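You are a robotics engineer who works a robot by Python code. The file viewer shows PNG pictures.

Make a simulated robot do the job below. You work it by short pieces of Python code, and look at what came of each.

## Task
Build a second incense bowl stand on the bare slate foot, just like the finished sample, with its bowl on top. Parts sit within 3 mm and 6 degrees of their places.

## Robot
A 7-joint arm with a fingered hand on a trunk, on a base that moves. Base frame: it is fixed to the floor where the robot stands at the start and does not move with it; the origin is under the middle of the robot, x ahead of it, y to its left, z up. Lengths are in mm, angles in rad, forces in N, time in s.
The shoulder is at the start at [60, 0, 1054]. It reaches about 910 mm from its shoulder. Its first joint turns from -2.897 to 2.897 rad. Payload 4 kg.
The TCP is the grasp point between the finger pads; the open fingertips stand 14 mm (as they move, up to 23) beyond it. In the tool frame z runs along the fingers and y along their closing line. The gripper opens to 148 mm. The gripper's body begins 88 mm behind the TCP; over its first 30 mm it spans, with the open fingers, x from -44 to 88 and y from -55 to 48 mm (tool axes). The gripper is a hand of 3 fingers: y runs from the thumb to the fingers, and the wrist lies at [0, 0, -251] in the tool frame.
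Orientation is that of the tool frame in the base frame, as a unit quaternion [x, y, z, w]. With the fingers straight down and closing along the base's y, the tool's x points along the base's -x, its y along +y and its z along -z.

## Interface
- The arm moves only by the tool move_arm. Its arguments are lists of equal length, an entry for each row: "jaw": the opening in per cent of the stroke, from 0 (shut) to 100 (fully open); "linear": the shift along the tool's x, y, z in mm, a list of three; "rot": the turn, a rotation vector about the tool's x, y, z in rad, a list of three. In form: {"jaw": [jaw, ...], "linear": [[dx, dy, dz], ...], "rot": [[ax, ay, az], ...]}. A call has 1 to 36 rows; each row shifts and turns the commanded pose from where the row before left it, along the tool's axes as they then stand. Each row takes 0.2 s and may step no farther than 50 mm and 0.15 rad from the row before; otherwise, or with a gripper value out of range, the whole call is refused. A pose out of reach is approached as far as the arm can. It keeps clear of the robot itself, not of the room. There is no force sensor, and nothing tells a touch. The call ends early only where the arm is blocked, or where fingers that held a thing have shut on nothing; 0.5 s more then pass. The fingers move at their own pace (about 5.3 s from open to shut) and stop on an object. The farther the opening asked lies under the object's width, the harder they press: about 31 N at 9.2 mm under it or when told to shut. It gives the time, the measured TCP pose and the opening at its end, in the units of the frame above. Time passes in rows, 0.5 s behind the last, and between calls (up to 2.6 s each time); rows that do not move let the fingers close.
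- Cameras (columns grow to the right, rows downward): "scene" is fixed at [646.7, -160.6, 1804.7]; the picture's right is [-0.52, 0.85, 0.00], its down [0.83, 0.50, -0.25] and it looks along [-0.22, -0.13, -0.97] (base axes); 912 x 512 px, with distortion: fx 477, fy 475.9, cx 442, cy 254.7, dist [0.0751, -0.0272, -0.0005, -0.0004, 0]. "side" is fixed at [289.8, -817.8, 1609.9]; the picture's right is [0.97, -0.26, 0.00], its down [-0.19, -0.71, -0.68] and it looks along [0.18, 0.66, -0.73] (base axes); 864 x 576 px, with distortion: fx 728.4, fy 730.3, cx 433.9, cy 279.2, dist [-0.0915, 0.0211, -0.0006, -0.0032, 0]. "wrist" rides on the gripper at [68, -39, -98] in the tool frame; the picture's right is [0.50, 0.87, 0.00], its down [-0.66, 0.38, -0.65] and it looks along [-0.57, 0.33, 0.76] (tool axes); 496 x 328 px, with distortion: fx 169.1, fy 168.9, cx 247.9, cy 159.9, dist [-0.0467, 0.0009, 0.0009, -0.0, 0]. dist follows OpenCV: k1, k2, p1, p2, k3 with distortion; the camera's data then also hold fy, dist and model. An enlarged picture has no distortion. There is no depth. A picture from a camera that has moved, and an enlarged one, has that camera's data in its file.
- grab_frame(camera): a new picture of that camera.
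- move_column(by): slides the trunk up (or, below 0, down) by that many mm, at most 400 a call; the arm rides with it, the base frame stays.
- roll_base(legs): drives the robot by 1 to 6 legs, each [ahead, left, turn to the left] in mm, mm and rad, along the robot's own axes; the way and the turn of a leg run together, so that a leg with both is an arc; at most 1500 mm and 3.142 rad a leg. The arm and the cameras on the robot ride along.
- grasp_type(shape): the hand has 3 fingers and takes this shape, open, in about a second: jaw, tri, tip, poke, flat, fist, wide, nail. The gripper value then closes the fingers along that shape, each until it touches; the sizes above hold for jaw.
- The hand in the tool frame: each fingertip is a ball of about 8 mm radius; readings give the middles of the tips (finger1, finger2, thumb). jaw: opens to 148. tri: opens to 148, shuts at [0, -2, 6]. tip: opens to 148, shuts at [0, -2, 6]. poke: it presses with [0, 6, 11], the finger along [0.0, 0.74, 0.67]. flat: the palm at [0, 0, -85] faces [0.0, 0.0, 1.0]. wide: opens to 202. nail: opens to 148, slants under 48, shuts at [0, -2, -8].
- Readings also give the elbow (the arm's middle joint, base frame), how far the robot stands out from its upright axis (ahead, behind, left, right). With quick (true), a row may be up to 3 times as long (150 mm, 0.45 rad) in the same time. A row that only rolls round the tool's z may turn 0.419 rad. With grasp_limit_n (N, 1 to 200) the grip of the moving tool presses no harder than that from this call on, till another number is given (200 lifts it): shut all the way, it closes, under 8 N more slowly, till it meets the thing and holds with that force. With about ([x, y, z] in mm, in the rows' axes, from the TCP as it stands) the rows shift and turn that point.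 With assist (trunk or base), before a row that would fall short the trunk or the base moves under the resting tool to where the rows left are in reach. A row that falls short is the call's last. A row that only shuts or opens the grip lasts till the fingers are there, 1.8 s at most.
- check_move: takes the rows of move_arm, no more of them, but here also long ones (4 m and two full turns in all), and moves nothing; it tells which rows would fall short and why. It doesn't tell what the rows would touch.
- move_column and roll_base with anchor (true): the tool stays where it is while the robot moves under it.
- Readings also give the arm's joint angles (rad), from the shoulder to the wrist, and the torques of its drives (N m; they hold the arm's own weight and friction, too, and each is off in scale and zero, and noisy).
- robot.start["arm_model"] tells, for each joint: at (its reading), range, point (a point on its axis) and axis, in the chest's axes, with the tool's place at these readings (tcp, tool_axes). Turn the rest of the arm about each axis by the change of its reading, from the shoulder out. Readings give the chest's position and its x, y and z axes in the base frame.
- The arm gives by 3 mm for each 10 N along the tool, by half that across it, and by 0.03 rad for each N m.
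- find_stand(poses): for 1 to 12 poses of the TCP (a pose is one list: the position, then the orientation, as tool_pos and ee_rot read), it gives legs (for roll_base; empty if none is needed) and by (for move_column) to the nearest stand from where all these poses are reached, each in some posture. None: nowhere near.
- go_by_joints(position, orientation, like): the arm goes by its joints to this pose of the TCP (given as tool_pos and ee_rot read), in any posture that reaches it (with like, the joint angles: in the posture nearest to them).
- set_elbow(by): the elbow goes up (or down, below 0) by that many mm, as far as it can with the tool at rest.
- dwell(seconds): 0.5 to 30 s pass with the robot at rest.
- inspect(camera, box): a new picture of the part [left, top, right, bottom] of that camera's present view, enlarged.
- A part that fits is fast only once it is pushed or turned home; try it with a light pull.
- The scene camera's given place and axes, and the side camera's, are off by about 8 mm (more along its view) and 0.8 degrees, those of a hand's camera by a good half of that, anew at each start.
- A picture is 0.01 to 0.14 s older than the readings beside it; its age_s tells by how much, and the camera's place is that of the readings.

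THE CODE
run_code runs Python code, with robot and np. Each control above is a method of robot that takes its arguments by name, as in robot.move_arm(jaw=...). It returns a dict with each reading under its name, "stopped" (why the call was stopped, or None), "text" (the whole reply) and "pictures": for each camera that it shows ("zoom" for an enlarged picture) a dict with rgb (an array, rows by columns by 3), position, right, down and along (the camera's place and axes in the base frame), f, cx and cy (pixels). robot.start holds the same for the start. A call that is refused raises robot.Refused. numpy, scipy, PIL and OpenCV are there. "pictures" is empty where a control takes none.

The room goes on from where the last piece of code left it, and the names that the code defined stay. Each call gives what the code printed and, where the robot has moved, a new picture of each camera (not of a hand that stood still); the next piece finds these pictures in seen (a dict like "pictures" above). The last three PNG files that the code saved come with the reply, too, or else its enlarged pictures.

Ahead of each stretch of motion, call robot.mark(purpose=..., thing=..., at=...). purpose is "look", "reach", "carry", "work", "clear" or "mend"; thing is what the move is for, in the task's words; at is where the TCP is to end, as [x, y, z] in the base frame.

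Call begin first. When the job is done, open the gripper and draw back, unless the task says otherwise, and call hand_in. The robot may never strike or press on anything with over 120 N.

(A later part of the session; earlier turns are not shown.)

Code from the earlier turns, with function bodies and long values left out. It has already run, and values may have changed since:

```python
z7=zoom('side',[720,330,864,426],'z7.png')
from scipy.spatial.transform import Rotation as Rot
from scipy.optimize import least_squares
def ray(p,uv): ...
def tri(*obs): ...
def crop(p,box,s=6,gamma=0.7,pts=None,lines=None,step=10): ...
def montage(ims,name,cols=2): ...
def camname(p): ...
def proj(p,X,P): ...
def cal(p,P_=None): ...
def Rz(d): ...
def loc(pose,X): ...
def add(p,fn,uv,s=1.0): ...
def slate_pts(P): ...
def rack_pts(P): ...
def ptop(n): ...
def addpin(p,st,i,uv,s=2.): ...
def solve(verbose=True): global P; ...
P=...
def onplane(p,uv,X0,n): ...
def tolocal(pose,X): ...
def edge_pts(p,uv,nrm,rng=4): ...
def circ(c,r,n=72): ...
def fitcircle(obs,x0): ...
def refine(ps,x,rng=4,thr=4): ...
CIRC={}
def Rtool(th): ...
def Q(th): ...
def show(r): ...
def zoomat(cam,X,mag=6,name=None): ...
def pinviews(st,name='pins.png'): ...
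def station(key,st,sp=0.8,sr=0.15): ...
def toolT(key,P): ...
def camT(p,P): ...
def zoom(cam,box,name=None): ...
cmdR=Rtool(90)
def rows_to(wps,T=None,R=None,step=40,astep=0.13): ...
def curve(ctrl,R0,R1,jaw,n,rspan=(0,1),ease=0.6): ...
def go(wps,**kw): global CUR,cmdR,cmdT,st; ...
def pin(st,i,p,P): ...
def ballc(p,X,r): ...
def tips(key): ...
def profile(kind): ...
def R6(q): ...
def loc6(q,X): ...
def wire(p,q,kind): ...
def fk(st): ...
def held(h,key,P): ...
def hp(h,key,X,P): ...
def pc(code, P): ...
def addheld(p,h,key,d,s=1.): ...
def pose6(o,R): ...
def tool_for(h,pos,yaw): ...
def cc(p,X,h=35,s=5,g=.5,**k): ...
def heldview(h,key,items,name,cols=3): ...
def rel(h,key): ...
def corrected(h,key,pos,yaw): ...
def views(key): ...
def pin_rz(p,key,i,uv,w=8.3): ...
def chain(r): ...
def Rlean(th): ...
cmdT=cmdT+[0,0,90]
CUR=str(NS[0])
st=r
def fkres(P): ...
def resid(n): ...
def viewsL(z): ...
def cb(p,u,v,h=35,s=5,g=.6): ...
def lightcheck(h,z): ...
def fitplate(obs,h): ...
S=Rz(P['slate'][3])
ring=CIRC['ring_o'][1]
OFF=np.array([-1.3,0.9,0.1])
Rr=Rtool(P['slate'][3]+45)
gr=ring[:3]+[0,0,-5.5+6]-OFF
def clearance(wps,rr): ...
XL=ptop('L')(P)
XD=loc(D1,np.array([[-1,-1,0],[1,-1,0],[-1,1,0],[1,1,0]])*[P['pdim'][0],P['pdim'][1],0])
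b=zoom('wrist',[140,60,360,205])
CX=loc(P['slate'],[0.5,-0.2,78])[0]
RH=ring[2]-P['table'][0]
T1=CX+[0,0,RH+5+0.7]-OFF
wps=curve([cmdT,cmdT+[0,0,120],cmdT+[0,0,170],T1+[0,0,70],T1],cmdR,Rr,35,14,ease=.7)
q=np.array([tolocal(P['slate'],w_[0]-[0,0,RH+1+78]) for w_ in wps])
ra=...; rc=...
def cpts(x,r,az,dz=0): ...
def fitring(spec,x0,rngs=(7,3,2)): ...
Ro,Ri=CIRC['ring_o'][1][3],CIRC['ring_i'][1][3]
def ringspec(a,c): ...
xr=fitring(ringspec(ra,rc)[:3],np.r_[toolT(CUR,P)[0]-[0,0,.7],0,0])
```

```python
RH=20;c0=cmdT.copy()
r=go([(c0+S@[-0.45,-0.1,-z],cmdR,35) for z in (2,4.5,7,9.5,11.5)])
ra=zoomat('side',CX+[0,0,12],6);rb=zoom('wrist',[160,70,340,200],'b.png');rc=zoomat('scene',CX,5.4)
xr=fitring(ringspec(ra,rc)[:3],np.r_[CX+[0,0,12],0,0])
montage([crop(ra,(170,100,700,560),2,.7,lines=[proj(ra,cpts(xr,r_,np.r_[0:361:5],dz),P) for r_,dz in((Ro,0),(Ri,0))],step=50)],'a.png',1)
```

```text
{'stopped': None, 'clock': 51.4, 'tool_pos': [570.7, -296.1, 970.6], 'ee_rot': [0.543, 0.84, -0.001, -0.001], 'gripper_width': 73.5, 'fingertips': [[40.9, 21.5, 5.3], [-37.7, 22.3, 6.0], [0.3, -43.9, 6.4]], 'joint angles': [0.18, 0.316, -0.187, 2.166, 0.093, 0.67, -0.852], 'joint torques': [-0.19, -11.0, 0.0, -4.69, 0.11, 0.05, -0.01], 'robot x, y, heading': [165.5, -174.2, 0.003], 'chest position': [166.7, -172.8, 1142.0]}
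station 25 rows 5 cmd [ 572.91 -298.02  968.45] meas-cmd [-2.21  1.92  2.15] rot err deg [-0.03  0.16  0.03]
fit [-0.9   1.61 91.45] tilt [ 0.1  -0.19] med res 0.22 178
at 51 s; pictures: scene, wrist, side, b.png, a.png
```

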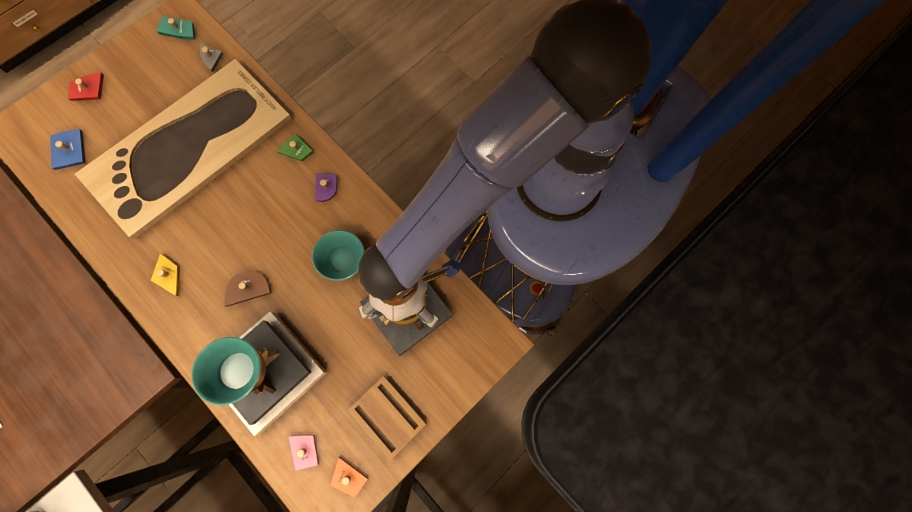

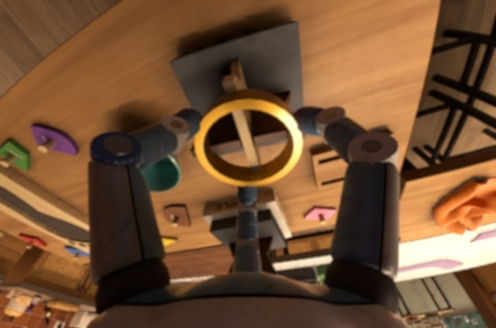

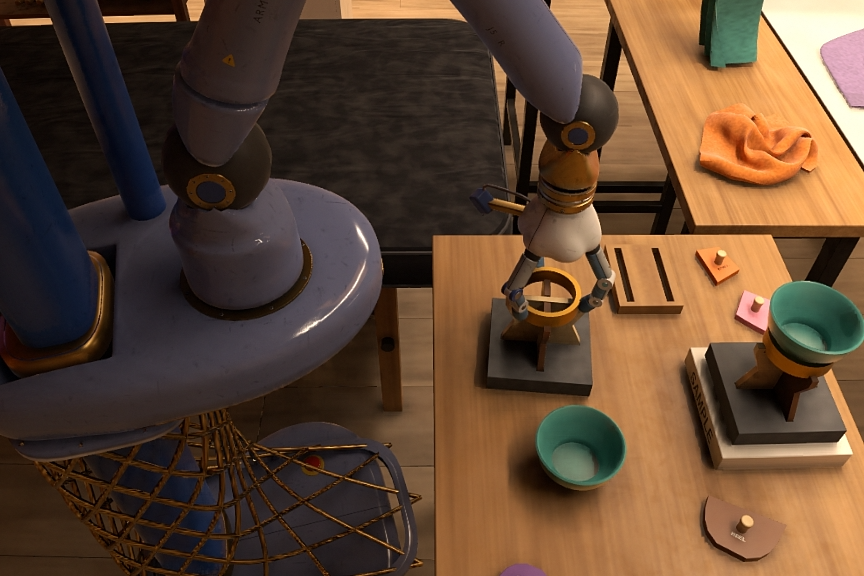

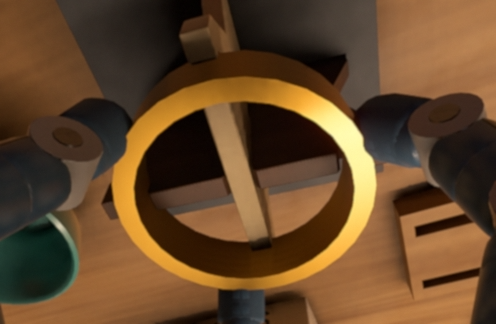

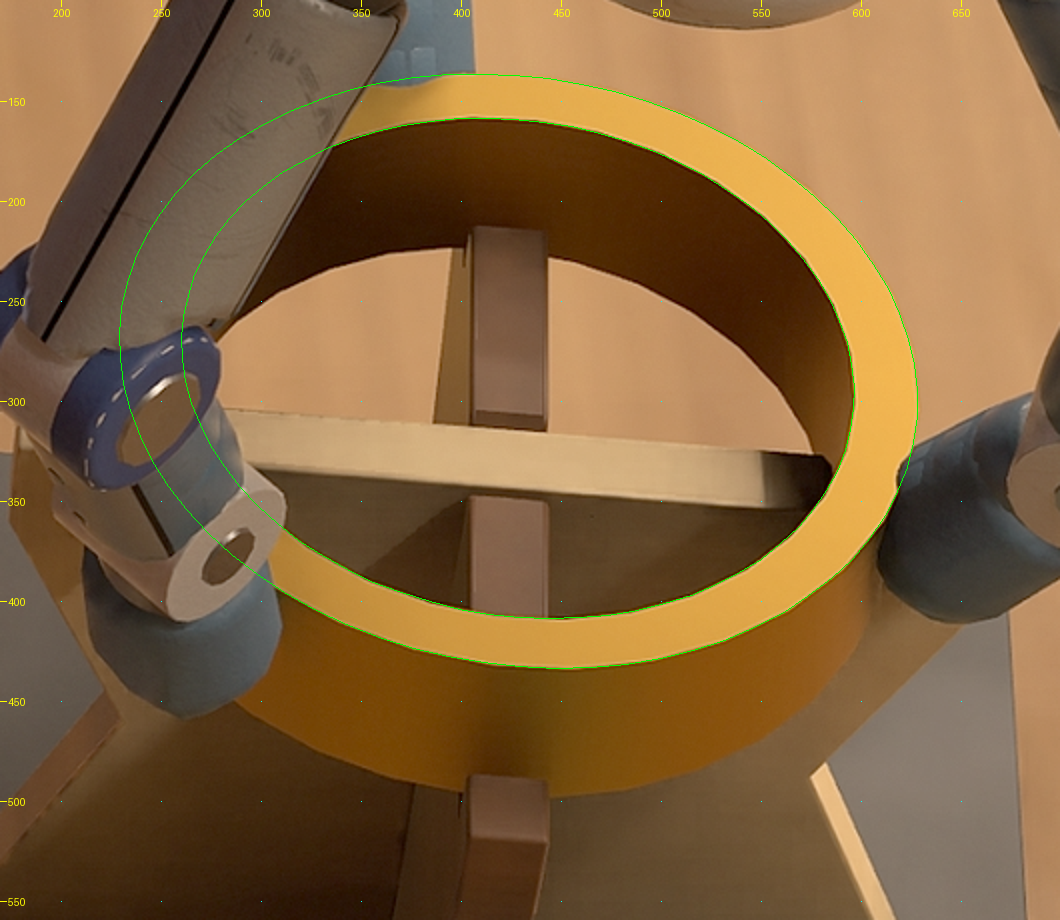

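```python
def cylz(p,uv,c,r_):
    o,d=ray(cal(p),uv);o2=o[:2]-c[:2];a=d[:2]@d[:2];b=o2@d[:2];t=(-b-np.sqrt(b*b-a*(o2@o2-r_*r_)))/a;return (o+t*d)[2]-c[2]
print('sample ring top',[round(cylz(z7,uv,P['sam'],Ro),1) for uv in[(400,178),(500,218),(560,226)]],'bottom',[round(cylz(z7,uv,P['sam'],Ro),1) for uv in[(372,246),(445,275),(500,286)]])
r=go([(cmdT+S@[0.7,-1.0,-0.8],cmdR,35)])
ra=zoomat('side',CX+[0,0,12],6);rc=zoomat('scene',CX,5.4)
xr=fitring(ringspec(ra,rc)[:3],np.r_[CX+[0,0,12],0,0])
montage([crop(ra,(170,100,700,560),1,.7,lines=[proj(ra,cpts(xr,r_,np.r_[0:361:5],dz),P) for r_,dz in((Ro,0),(Ri,0))],step=50)],'a.png',1)
```

```text
sample ring top [np.float64(90.5), np.float64(90.7), np.float64(90.8)] bottom [np.float64(70.3), np.float64(70.7), np.float64(70.6)]
{'stopped': None, 'clock': 52.1, 'tool_pos': [570.8, -297.4, 968.7], 'ee_rot': [0.543, 0.84, -0.001, -0.001], 'gripper_width': 73.5, 'fingertips': [[40.3, 23.0, 5.5], [-38.9, 21.4, 6.1], [0.3, -43.9, 6.4]], 'joint angles': [0.187, 0.321, -0.187, 2.162, 0.094, 0.668, -0.86], 'joint torques': [0.21, -10.63, -0.13, -5.08, 0.13, 0.15, -0.02], 'robot x, y, heading': [165.5, -174.2, 0.003], 'chest position': [166.7, -172.7, 1142.0]}
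station 26 rows 1 cmd [ 573.21 -299.21  967.65] meas-cmd [-2.41  1.81  1.05] rot err deg [-0.03  0.16  0.03]
fit [-0.18  0.07 90.35] tilt [ 0.15 -0.2 ] med res 0.24 179
at 52 s; pictures: scene, wrist, side, a.png
```

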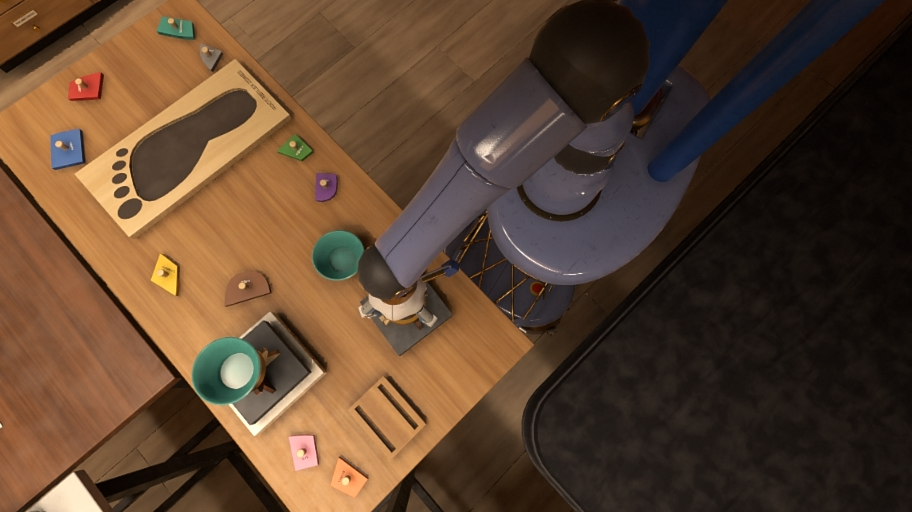

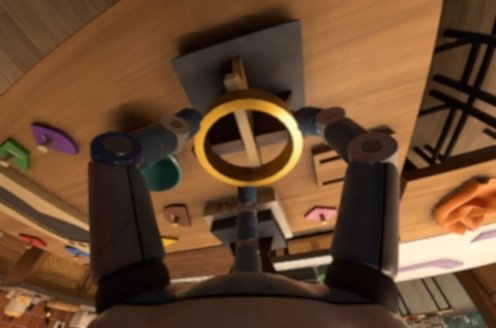

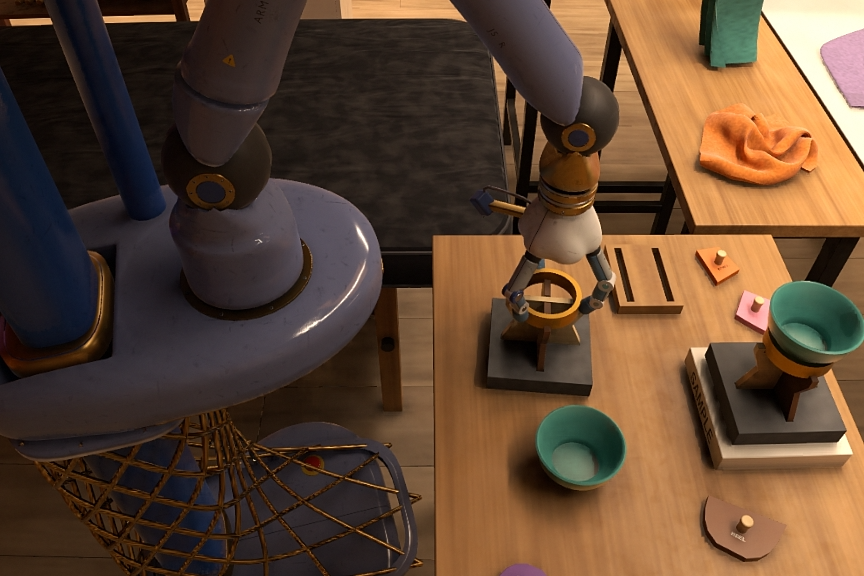

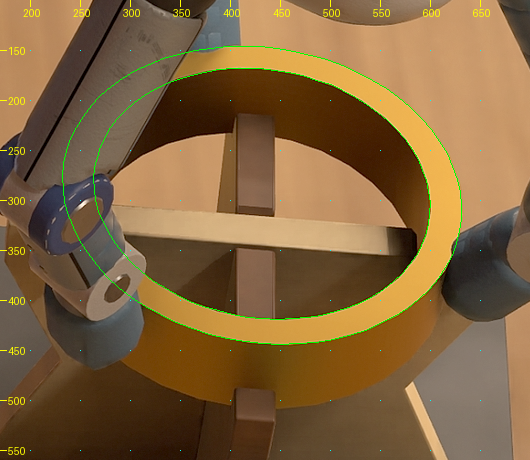

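```python
bowl=CIRC['bowl'][1];OFF=np.array([-1.6,1.0,0.4])
gb=bowl[:3]+[0,0,-9+6]-OFF;c0=cmdT.copy()
wps=curve([c0,c0+[0,0,60],gb+[0,0,175],gb+[0,0,130],gb+[0,0,70],gb],cmdR,Rr,83,15,ease=.65)
def clear2(wps,rr):
    out=[]
    for p,R,*_ in wps:
        K=np.array([[rr,6],[rr+2,-5],[rr+3,-15],[rr+2,-30],[rr,-45]]);ch=np.c_[K[:,0]*.866,K[:,0]*.5,K[:,1]]
        X=np.concatenate([ch@Rz(a).T for a in(0,120,240)]);X=tolocal(P['slate'],p+OFF+X@R.T);d=[]
        for hb in ([4,50,78],[50,4,78],[65,65,0]): d.append(np.linalg.norm(np.maximum(np.c_[np.abs(X[:,:2]),X[:,2]]-hb,0),axis=1).min()-10)
        d.append(np.hypot(np.maximum(np.hypot(X[:,0],X[:,1])-40,0),np.maximum(X[:,2]-90.5,0)).min()-10);out.append(min(d))
    return np.array(out)
cl=clear2(wps,66);print(cl,[(w_[0]-gb).round(0).tolist() for w_ in wps[-6:]])
if cl.min()>8:
    robot.mark(purpose='clear',thing='ring of the stand',at=c0.round(1).tolist())
    r=go([(c0,cmdR,70)])
    robot.mark(purpose='reach',thing='bowl',at=gb.round(1).tolist())
    r=go(wps)
    print(tips(CUR)-bowl[:3])
    a=zoomat('side',bowl[:3],4,'a.png');b=zoom('wrist',[120,50,380,220],'b.png')
    ra=zoomat('side',CX+[0,0,0],5,'c.png');rc=zoomat('scene',CX,5.4);al=np.r_[0:360:4]
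    xr=fitring([(ra,Ro,al),(ra,Ri,al),(rc,Ro,al),(rc,Ri,al)],np.r_[CX+[0,0,12],0,0],(4,2))
```

```text
[11.91 12.46 14.23 23.33 35.27 44.89 48.83 50.65 48.74 41.94 40.02 39.89 35.24 29.26 25.74] [[0.0, 2.0, 74.0], [0.0, 0.0, 50.0], [0.0, 0.0, 31.0], [0.0, 0.0, 17.0], [0.0, 0.0, 7.0], [0.0, 0.0, 0.0]]
{'stopped': None, 'clock': 53.4, 'tool_pos': [571.9, -296.9, 967.8], 'ee_rot': [0.543, 0.84, -0.001, -0.001], 'gripper_width': 101.6, 'fingertips': [[51.8, 30.4, 6.5], [-52.4, 30.6, 6.7], [-0.8, -58.8, 5.9]], 'joint angles': [0.185, 0.319, -0.187, 2.164, 0.094, 0.667, -0.859], 'joint torques': [-0.02, -10.35, -0.11, -4.46, 0.03, 0.08, -0.01], 'robot x, y, heading': [165.5, -174.2, 0.003], 'chest position': [166.6, -172.7, 1142.0]}
station 27 rows 1 cmd [ 573.21 -299.21  967.65] meas-cmd [-1.31  2.31  0.15] rot err deg [-0.03  0.16  0.03]
{'stopped': None, 'clock': 56.9, 'tool_pos': [556.8, -464.5, 897.3], 'ee_rot': [0.543, 0.84, -0.001, -0.001], 'gripper_width': 121.3, 'fingertips': [[58.6, 33.6, 5.7], [-60.2, 34.6, 5.7], [0.2, -68.2, 6.7]], 'joint angles': [0.562, 0.637, -0.204, 1.911, 0.209, 0.618, -1.319], 'joint torques': [0.16, -13.5, -0.47, -4.29, 0.09, -0.02, -0.03], 'robot x, y, heading': [165.5, -174.2, 0.003], 'chest position': [166.5, -172.8, 1142.0]}
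station 28 rows 15 cmd [ 556.61 -464.39  897.06] meas-cmd [ 0.19 -0.11  0.24] rot err deg [-0.03  0.16  0.03]
[[  8.35  66.12  -8.91]
 [ 58.04 -41.8   -8.99]
 [-60.5  -28.93  -9.67]]
fit [ 0.25 -0.08 90.39] tilt [-0.06  0.01] med res 0.24 360
at 57 s; pictures: scene, wrist, side, a.png, b.png, c.png
```

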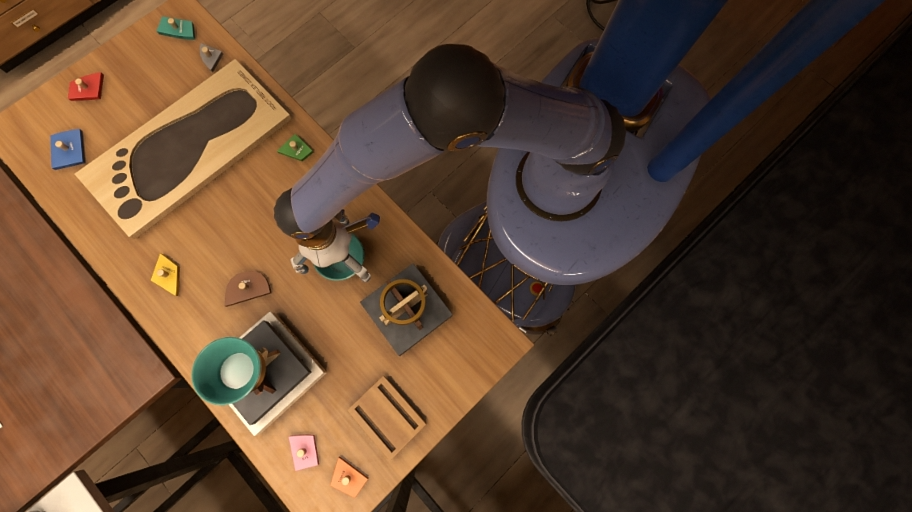

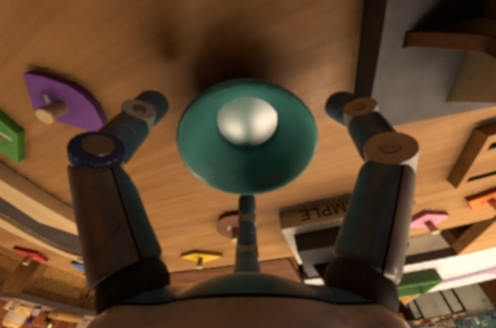

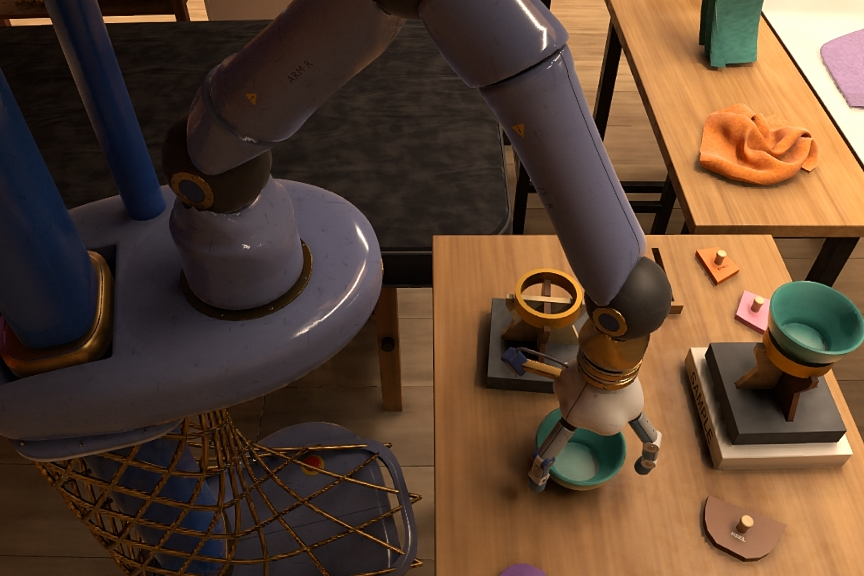

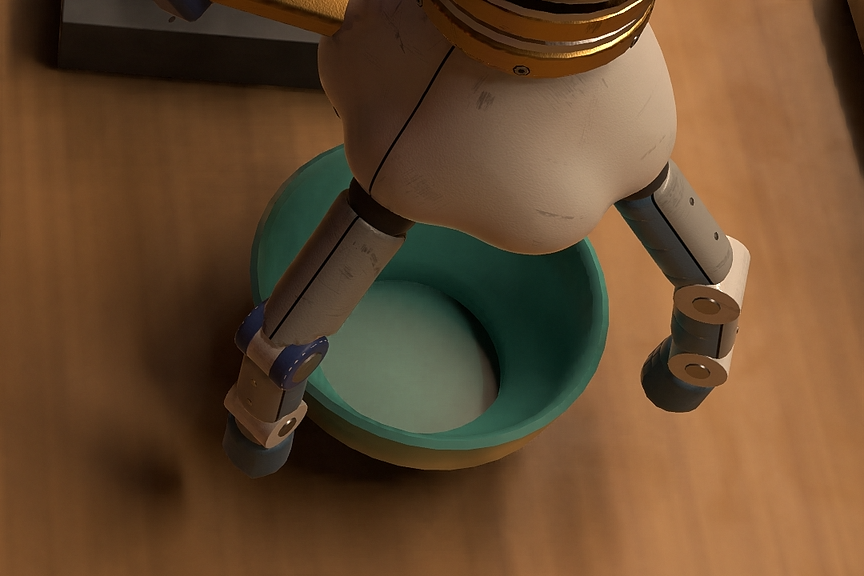

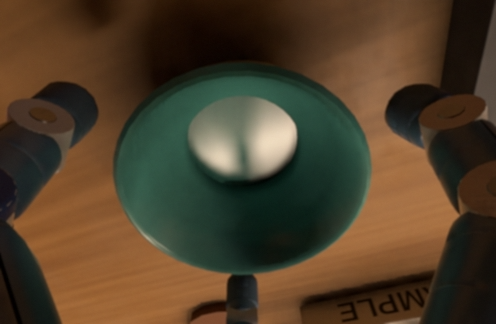

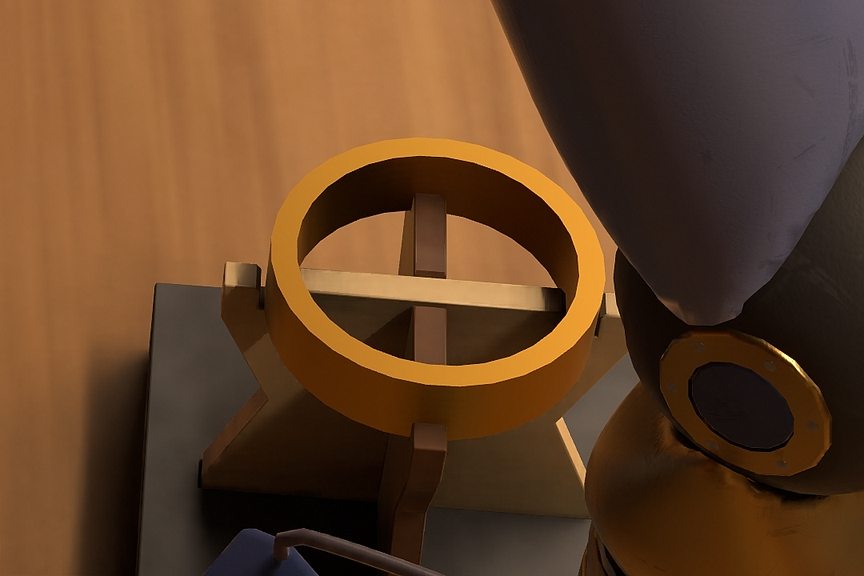

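```python
r=go([(cmdT,cmdR,48)],grasp_limit_n=12)
if 88<r['gripper_width']<104:
    Tend=xr[:3]+[0,0,129-90.4+3]-OFF
    robot.mark(purpose='carry',thing='bowl',at=Tend.round(1).tolist())
    c0=cmdT.copy();r=go([(c0+[0,0,z],cmdR,48) for z in (3,9,19,33,48,60)])
ba=zoomat('side',toolT(CUR,P)[0],4,'a.png');bb=zoom('wrist',[120,50,380,220],'b.png');bc=zoomat('scene',toolT(CUR,P)[0],5,'c.png')
```

```text
{'stopped': None, 'clock': 58.7, 'tool_pos': [556.9, -464.5, 896.8], 'ee_rot': [0.543, 0.84, -0.001, -0.001], 'gripper_width': 92.7, 'fingertips': [[46.2, 25.8, 5.8], [-44.8, 25.2, 6.0], [-0.1, -57.3, 6.5]], 'joint angles': [0.562, 0.637, -0.204, 1.911, 0.209, 0.616, -1.319], 'joint torques': [-0.3, -14.92, -0.82, -4.69, 0.01, 0.14, 0.04], 'robot x, y, heading': [165.5, -174.2, 0.003], 'chest position': [166.6, -172.9, 1142.0]}
station 29 rows 1 cmd [ 556.61 -464.39  897.06] meas-cmd [ 0.29 -0.11 -0.26] rot err deg [-0.03  0.16  0.03]
{'stopped': None, 'clock': 60.5, 'tool_pos': [555.7, -465.2, 958.6], 'ee_rot': [0.543, 0.84, -0.001, -0.001], 'gripper_width': 92.7, 'fingertips': [[46.2, 25.8, 5.8], [-45.0, 25.8, 6.4], [-0.1, -57.3, 6.5]], 'joint angles': [0.511, 0.515, -0.271, 1.892, 0.19, 0.763, -1.307], 'joint torques': [0.11, -13.16, -0.58, -5.33, 0.05, 0.09, 0.01], 'robot x, y, heading': [165.5, -174.2, 0.003], 'chest position': [166.7, -172.9, 1142.2]}
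station 30 rows 6 cmd [ 556.61 -464.39  957.06] meas-cmd [-0.91 -0.81  1.54] rot err deg [-0.03  0.16  0.03]
at 60 s; pictures: scene, wrist, side, a.png, b.png, c.png
```

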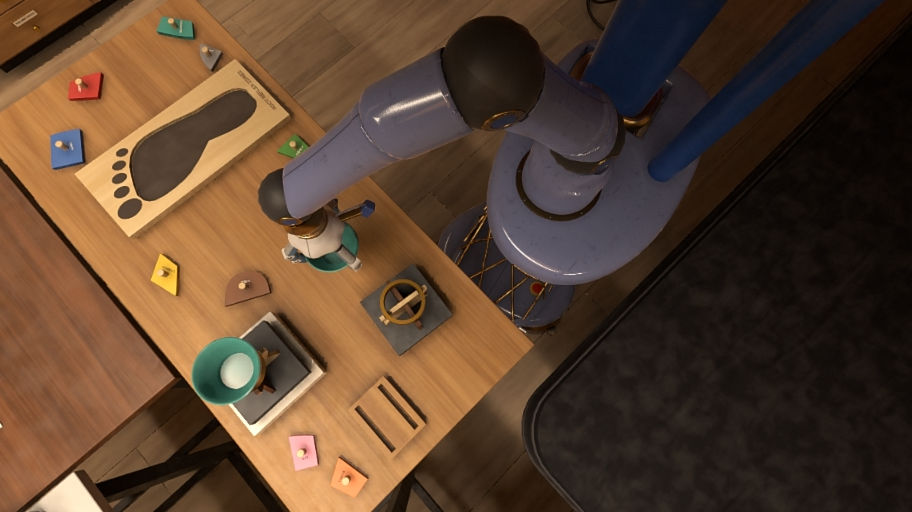

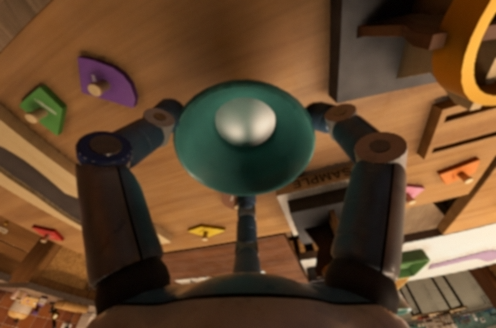

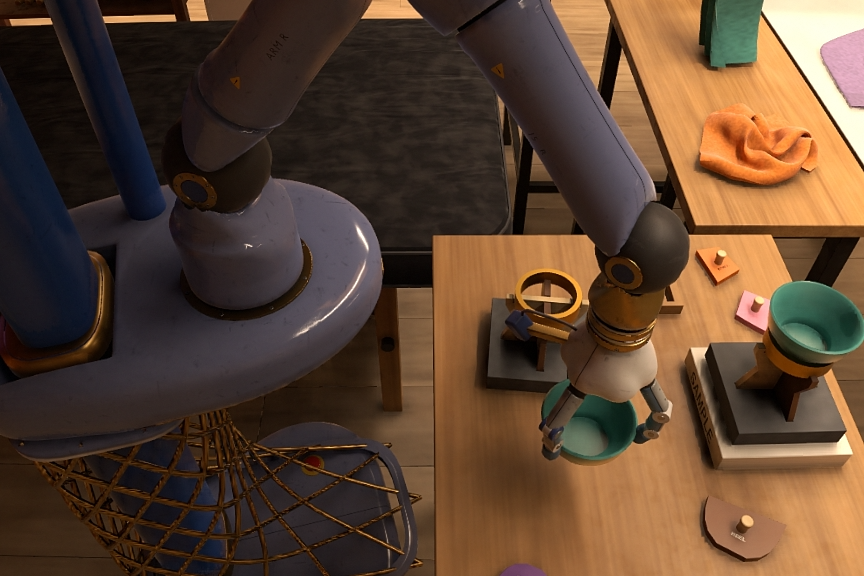

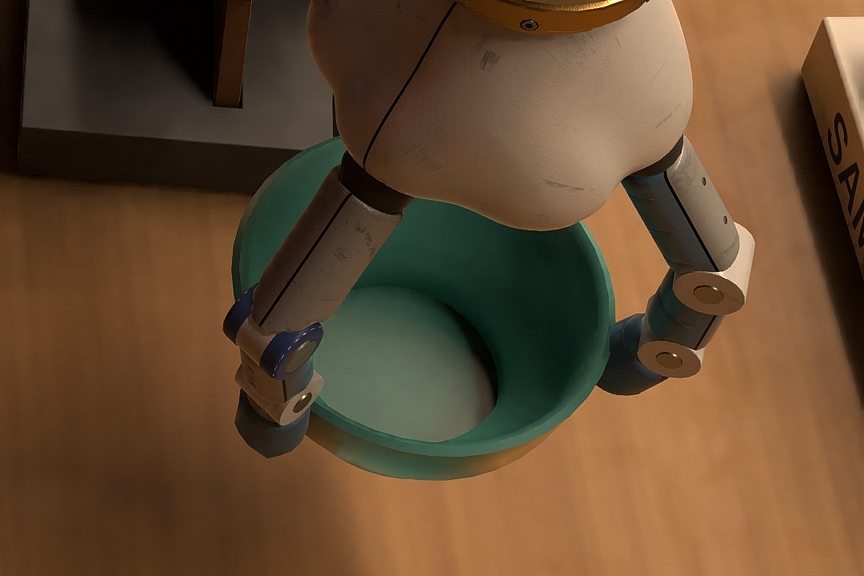

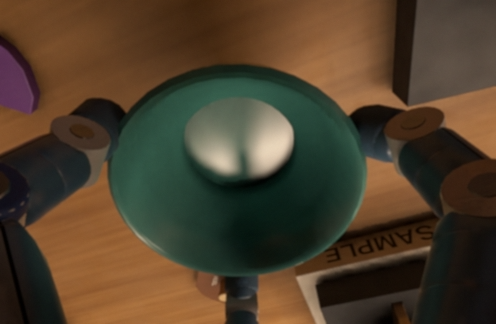

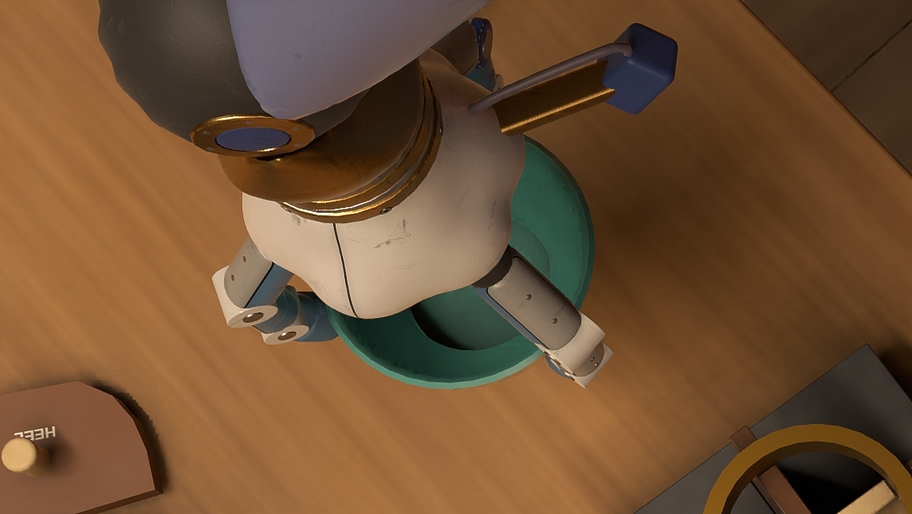

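```python
RING=xr.copy();Rb=bowl[3];T,R=toolT(CUR,P)
def bowlspec(a,c): return [(a,Rb,np.r_[-130:-25:2,-5:25:2,130:185:2]),(c,Rb,np.r_[5:92:2,120:195:2])]
xb=fitring(bowlspec(ba,bc),np.r_[T+R@[0,-3,-3],0,0],(5,3,2))
print('in tool',(xb[:3]-T)@R,'vs cmd',xb[:3]-cmdT,'fk',fk(st)[0]+P['fkoff2']-T)
xw=fitring([(bb,Rb,np.r_[0:360:4])],xb,(4,2));print('wrist',(xw[:3]-T)@R)
montage([crop(ba,(220,120,640,500),2,.7,lines=[proj(ba,cpts(xb,Rb,np.r_[0:361:5]),P)],step=50),crop(bc,(310,110,620,400),2,.7,lines=[proj(bc,cpts(xb,Rb,np.r_[0:361:5]),P)],step=50)],'a.png',2)
```

```text
fit [  42.88 -164.45   84.09] tilt [0.03 0.05] med res 0.25 177
in tool [ 0.41 -2.35 -2.94] vs cmd [-3.21 -1.4   4.49] fk [-0.24  0.76 -0.45]
fit [  42.88 -165.17   83.76] tilt [ 0.36 -0.41] med res 0.31 88
wrist [-0.1  -2.86 -2.61]
at 60 s; pictures: a.png
```

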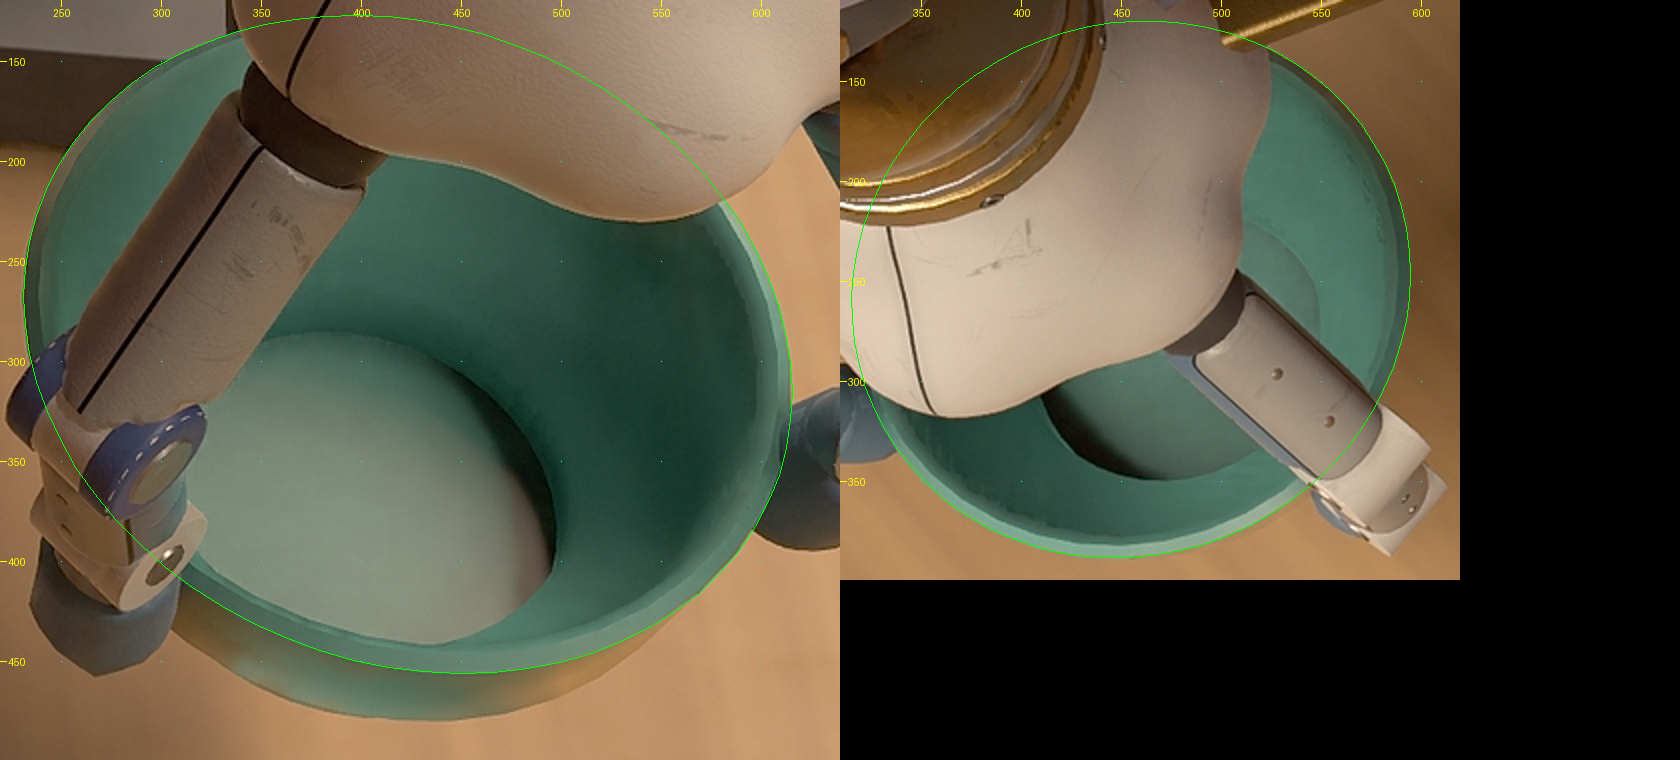

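```python
db=xb[:3]-T;OFF=np.array([-1.7,1.0,0.5])
T1=np.r_[RING[:2],P['slate'][2]+145]-db-OFF
robot.mark(purpose='carry',thing='bowl',at=(T1-[0,0,16.5]).round(1).tolist())
wps=curve([cmdT,cmdT+[0,0,100],T1+[0,0,75],T1],cmdR,Rr,48,13,ease=.75)
q=np.array([tolocal(P['slate'],w_[0]+db-[0,0,50.5+90.4]) for w_ in wps]);print(q.round(0).tolist())
if all(x[2]>3 for x in q if np.hypot(*x[:2])<105):
    r=go(wps);T,R=toolT(CUR,P)
    ba=zoomat('side',CX+[0,0,35],5,'a.png');bb=zoom('wrist',[120,50,380,220]);bc=zoomat('scene',CX+[0,0,35],5)
    def bowlspec(a,c): return [(a,Rb,np.r_[-128:-25:2,-3:22:2,130:180:2]),(c,Rb,np.r_[3:90:2,122:165:2])]
    xb=fitring(bowlspec(ba,bc),np.r_[T+db,0,0],(5,3,2));print(xb[:3]-T,db)
    montage([crop(ba,(170,0,740,500),1,.7,lines=[proj(ba,cpts(xb,Rb,np.r_[0:361:5]),P)],step=50),crop(bc,(290,90,620,420),2,.7,lines=[proj(bc,cpts(xb,Rb,np.r_[0:361:5]),P)],step=50)],'b.png',2)
```

```text
[[43.0, -163.0, -53.0], [43.0, -162.0, -45.0], [42.0, -159.0, -31.0], [40.0, -151.0, -13.0], [36.0, -134.0, 8.0], [30.0, -110.0, 26.0], [23.0, -81.0, 39.0], [15.0, -51.0, 43.0], [9.0, -26.0, 40.0], [4.0, -9.0, 29.0], [3.0, -2.0, 17.0], [2.0, -1.0, 9.0], [2.0, -0.0, 4.0]]
{'stopped': None, 'clock': 63.4, 'tool_pos': [574.9, -295.6, 1020.8], 'ee_rot': [0.543, 0.84, -0.001, -0.001], 'gripper_width': 92.7, 'fingertips': [[46.0, 27.0, 6.0], [-45.0, 25.8, 6.4], [0.2, -56.7, 5.8]], 'joint angles': [0.169, 0.22, -0.192, 2.101, 0.056, 0.829, -0.817], 'joint torques': [-0.01, -10.32, -0.03, -5.43, 0.09, 0.1, -0.05], 'robot x, y, heading': [165.5, -174.2, 0.003], 'chest position': [166.6, -172.7, 1142.2]}
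station 31 rows 13 cmd [ 575.87 -297.4  1019.01] meas-cmd [-0.97  1.8   1.79] rot err deg [-0.03  0.16  0.03]
fit [  1.68   0.86 145.25] tilt [0.21 0.01] med res 0.2 150
[-1.35 -1.02  1.9 ] [-2.3  -0.59  2.95]
at 63 s; pictures: scene, wrist, side, a.png, b.png
```

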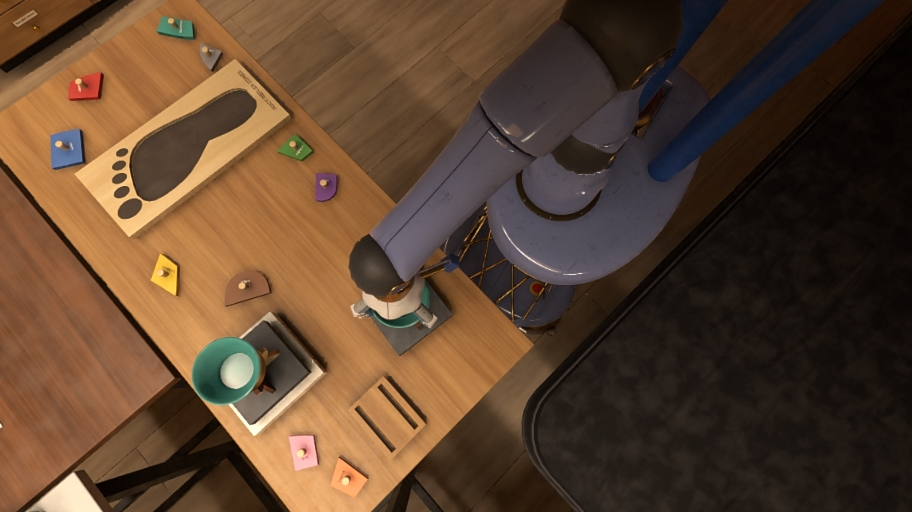

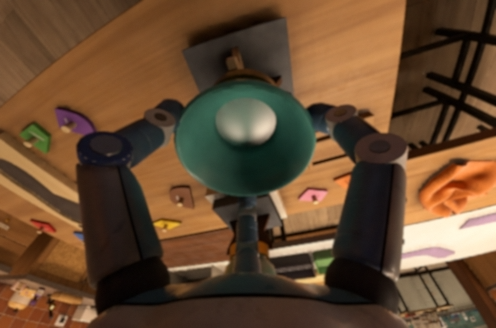

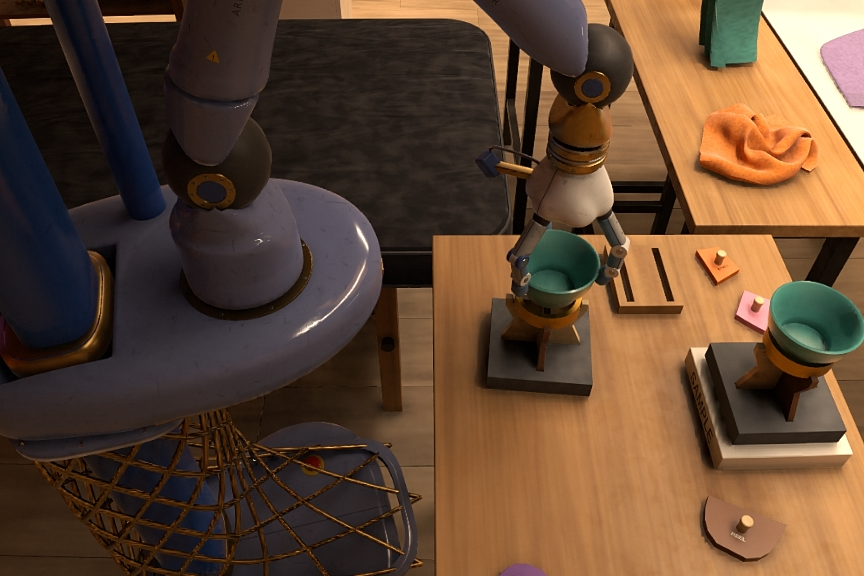

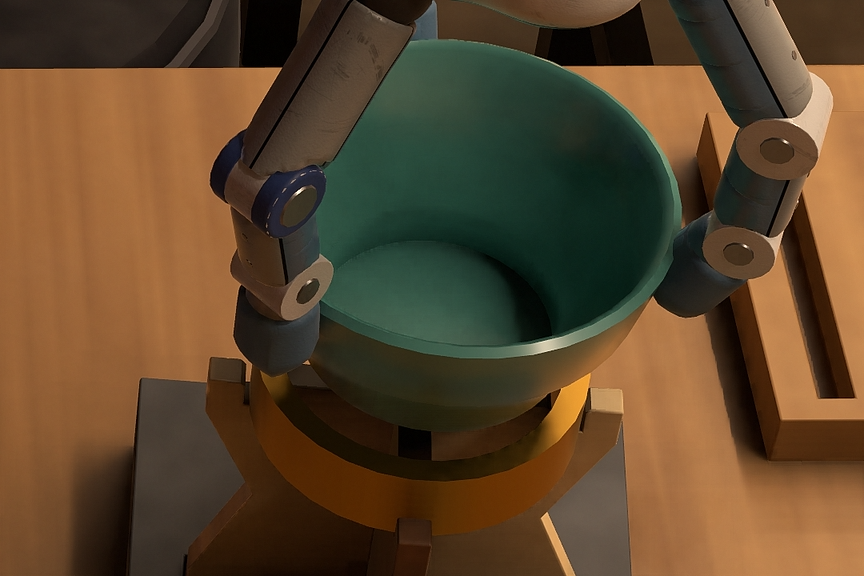

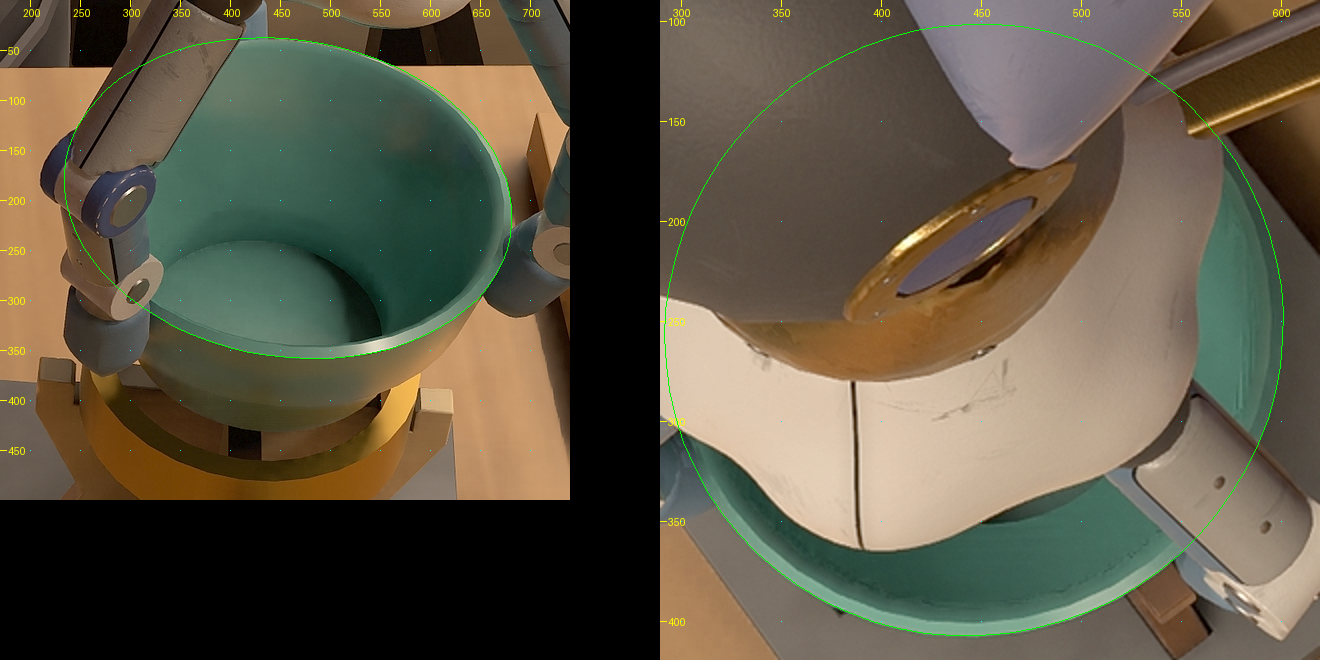

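```python
c0=cmdT.copy()
r=go([(c0+S@[-1.1,-0.6,-z],cmdR,48) for z in (3,7.5,11.5,14.5,16.2)])
ba=zoomat('side',CX+[0,0,35],5,'a.png');bc=zoomat('scene',CX+[0,0,35],5)
xb=fitring(bowlspec(ba,bc),np.r_[RING[:2],P['slate'][2]+129,0,0],(5,3,2))
print('sample rim',tolocal(P['sam'],CIRC['sbowl'][1][:3]),tolocal(P['slate'],toolT(CUR,P)[0]+[-1.8,-.8,2.4]))
```

```text
{'stopped': None, 'clock': 64.7, 'tool_pos': [575.1, -296.9, 1003.0], 'ee_rot': [0.543, 0.84, -0.001, -0.001], 'gripper_width': 92.7, 'fingertips': [[46.0, 27.0, 6.0], [-45.0, 25.8, 6.4], [0.2, -56.7, 5.8]], 'joint angles': [0.176, 0.25, -0.188, 2.126, 0.066, 0.775, -0.827], 'joint torques': [-0.4, -10.42, 0.0, -5.12, 0.03, 0.05, 0.03], 'robot x, y, heading': [165.5, -174.2, 0.003], 'chest position': [166.6, -172.7, 1142.2]}
station 32 rows 5 cmd [ 574.63 -297.57 1002.81] meas-cmd [0.47 0.67 0.19] rot err deg [-0.03  0.16  0.03]
fit [  0.61  -0.01 128.4 ] tilt [-0.31 -0.14] med res 0.26 149
sample rim [  0.23  -0.12 129.02] [  1.83  -0.24 127.95]
at 65 s; pictures: scene, wrist, side, a.png
```

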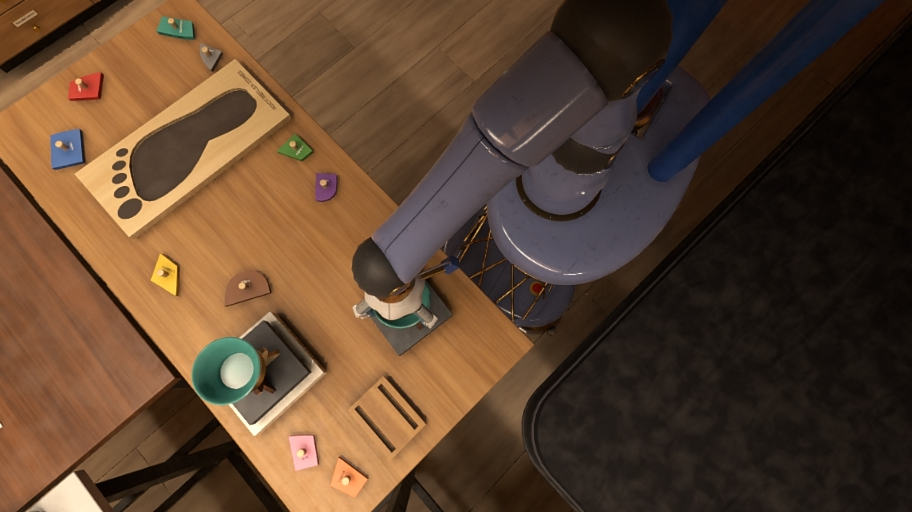

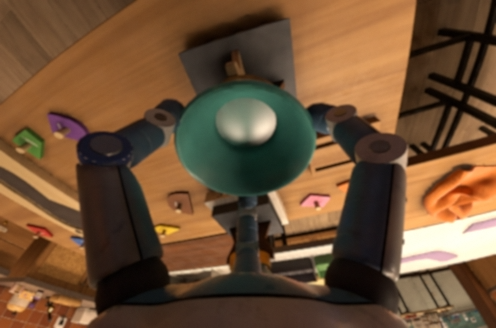

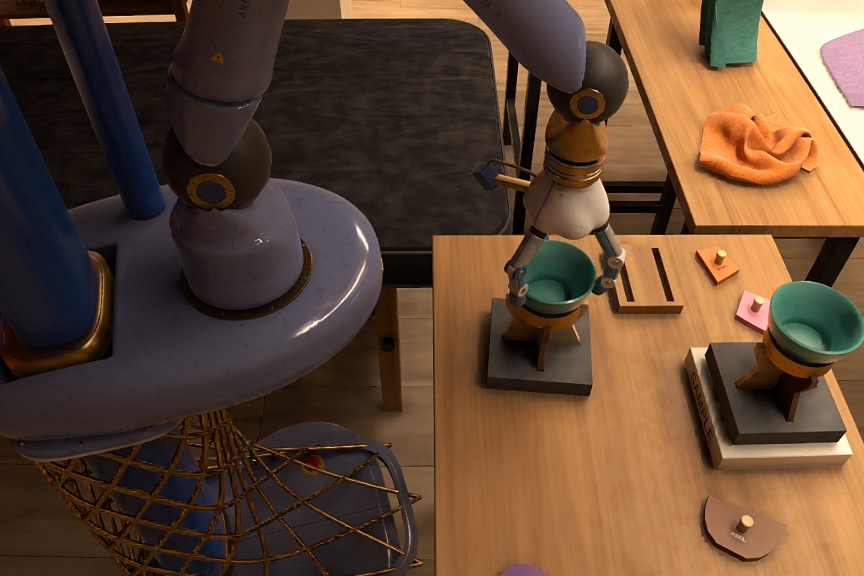

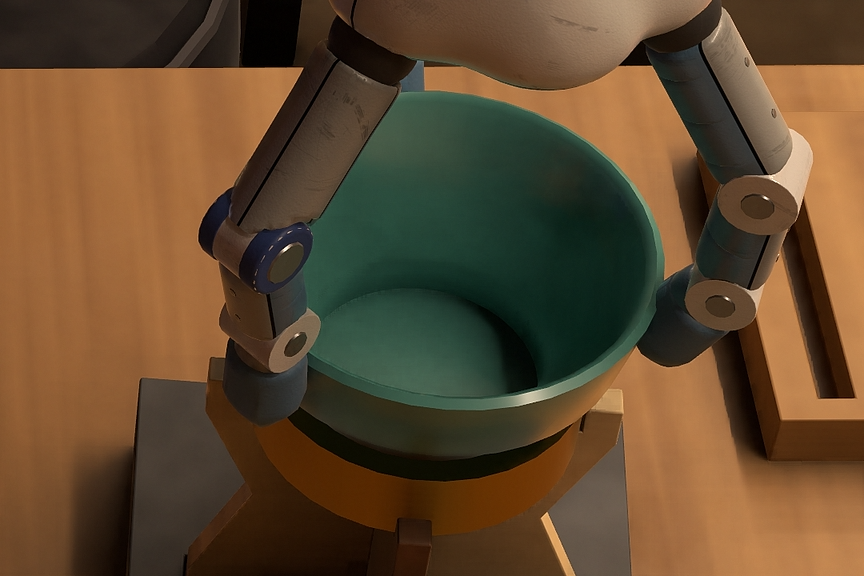

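```python
c0=cmdT.copy();end=np.array([475,-255,1135.])
robot.mark(purpose='clear',thing='bowl',at=end.tolist())
r=go([(c0,cmdR,87)]+curve([c0,c0+[0,0,70],c0+[0,0,120],end],cmdR,Rr,100,9))
fa=zoomat('side',CX+[0,0,-10],3.6,'a.png');fc=zoomat('scene',CX+[0,0,0],4.8,'b.png')
al=np.r_[0:360:3]
xb=fitring([(fa,Rb,al),(fc,Rb,al)],np.r_[RING[:2],P['slate'][2]+128.6,0,0],(3,2))
fz=zoomat('side',CX+[0,0,-15],6);XS=slate_pts(P)
montage([crop(fz,(60,100,760,576),2,.6,pts=np.r_[proj(fz,XS,P),proj(fz,XL,P),proj(fz,XD,P)],lines=[proj(fz,cpts(RING,Ro,np.r_[-185:-5:5],dz),P) for dz in(0,-20)],step=50)],'c.png',1)
```

```text
{'stopped': None, 'clock': 68.7, 'tool_pos': [475.6, -254.7, 1133.5], 'ee_rot': [0.543, 0.84, -0.001, -0.001], 'gripper_width': 146.5, 'fingertips': [[70.8, 40.6, 6.4], [-71.0, 41.1, 5.6], [-0.1, -82.3, 5.8]], 'joint angles': [0.138, -0.264, -0.155, 2.234, -0.044, 1.169, -0.691], 'joint torques': [-0.14, -2.98, 0.38, -6.18, 0.12, 0.16, -0.03], 'robot x, y, heading': [165.5, -174.2, 0.003], 'chest position': [166.6, -172.8, 1142.2]}
station 33 rows 10 cmd [ 475. -255. 1135.] meas-cmd [ 0.6  0.3 -1.5] rot err deg [-0.03  0.16  0.03]
fit [  0.83   0.67 128.23] tilt [-0.18  0.13] med res 0.16 236
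at 69 s; pictures: scene, wrist, side, a.png, b.png, c.png
```

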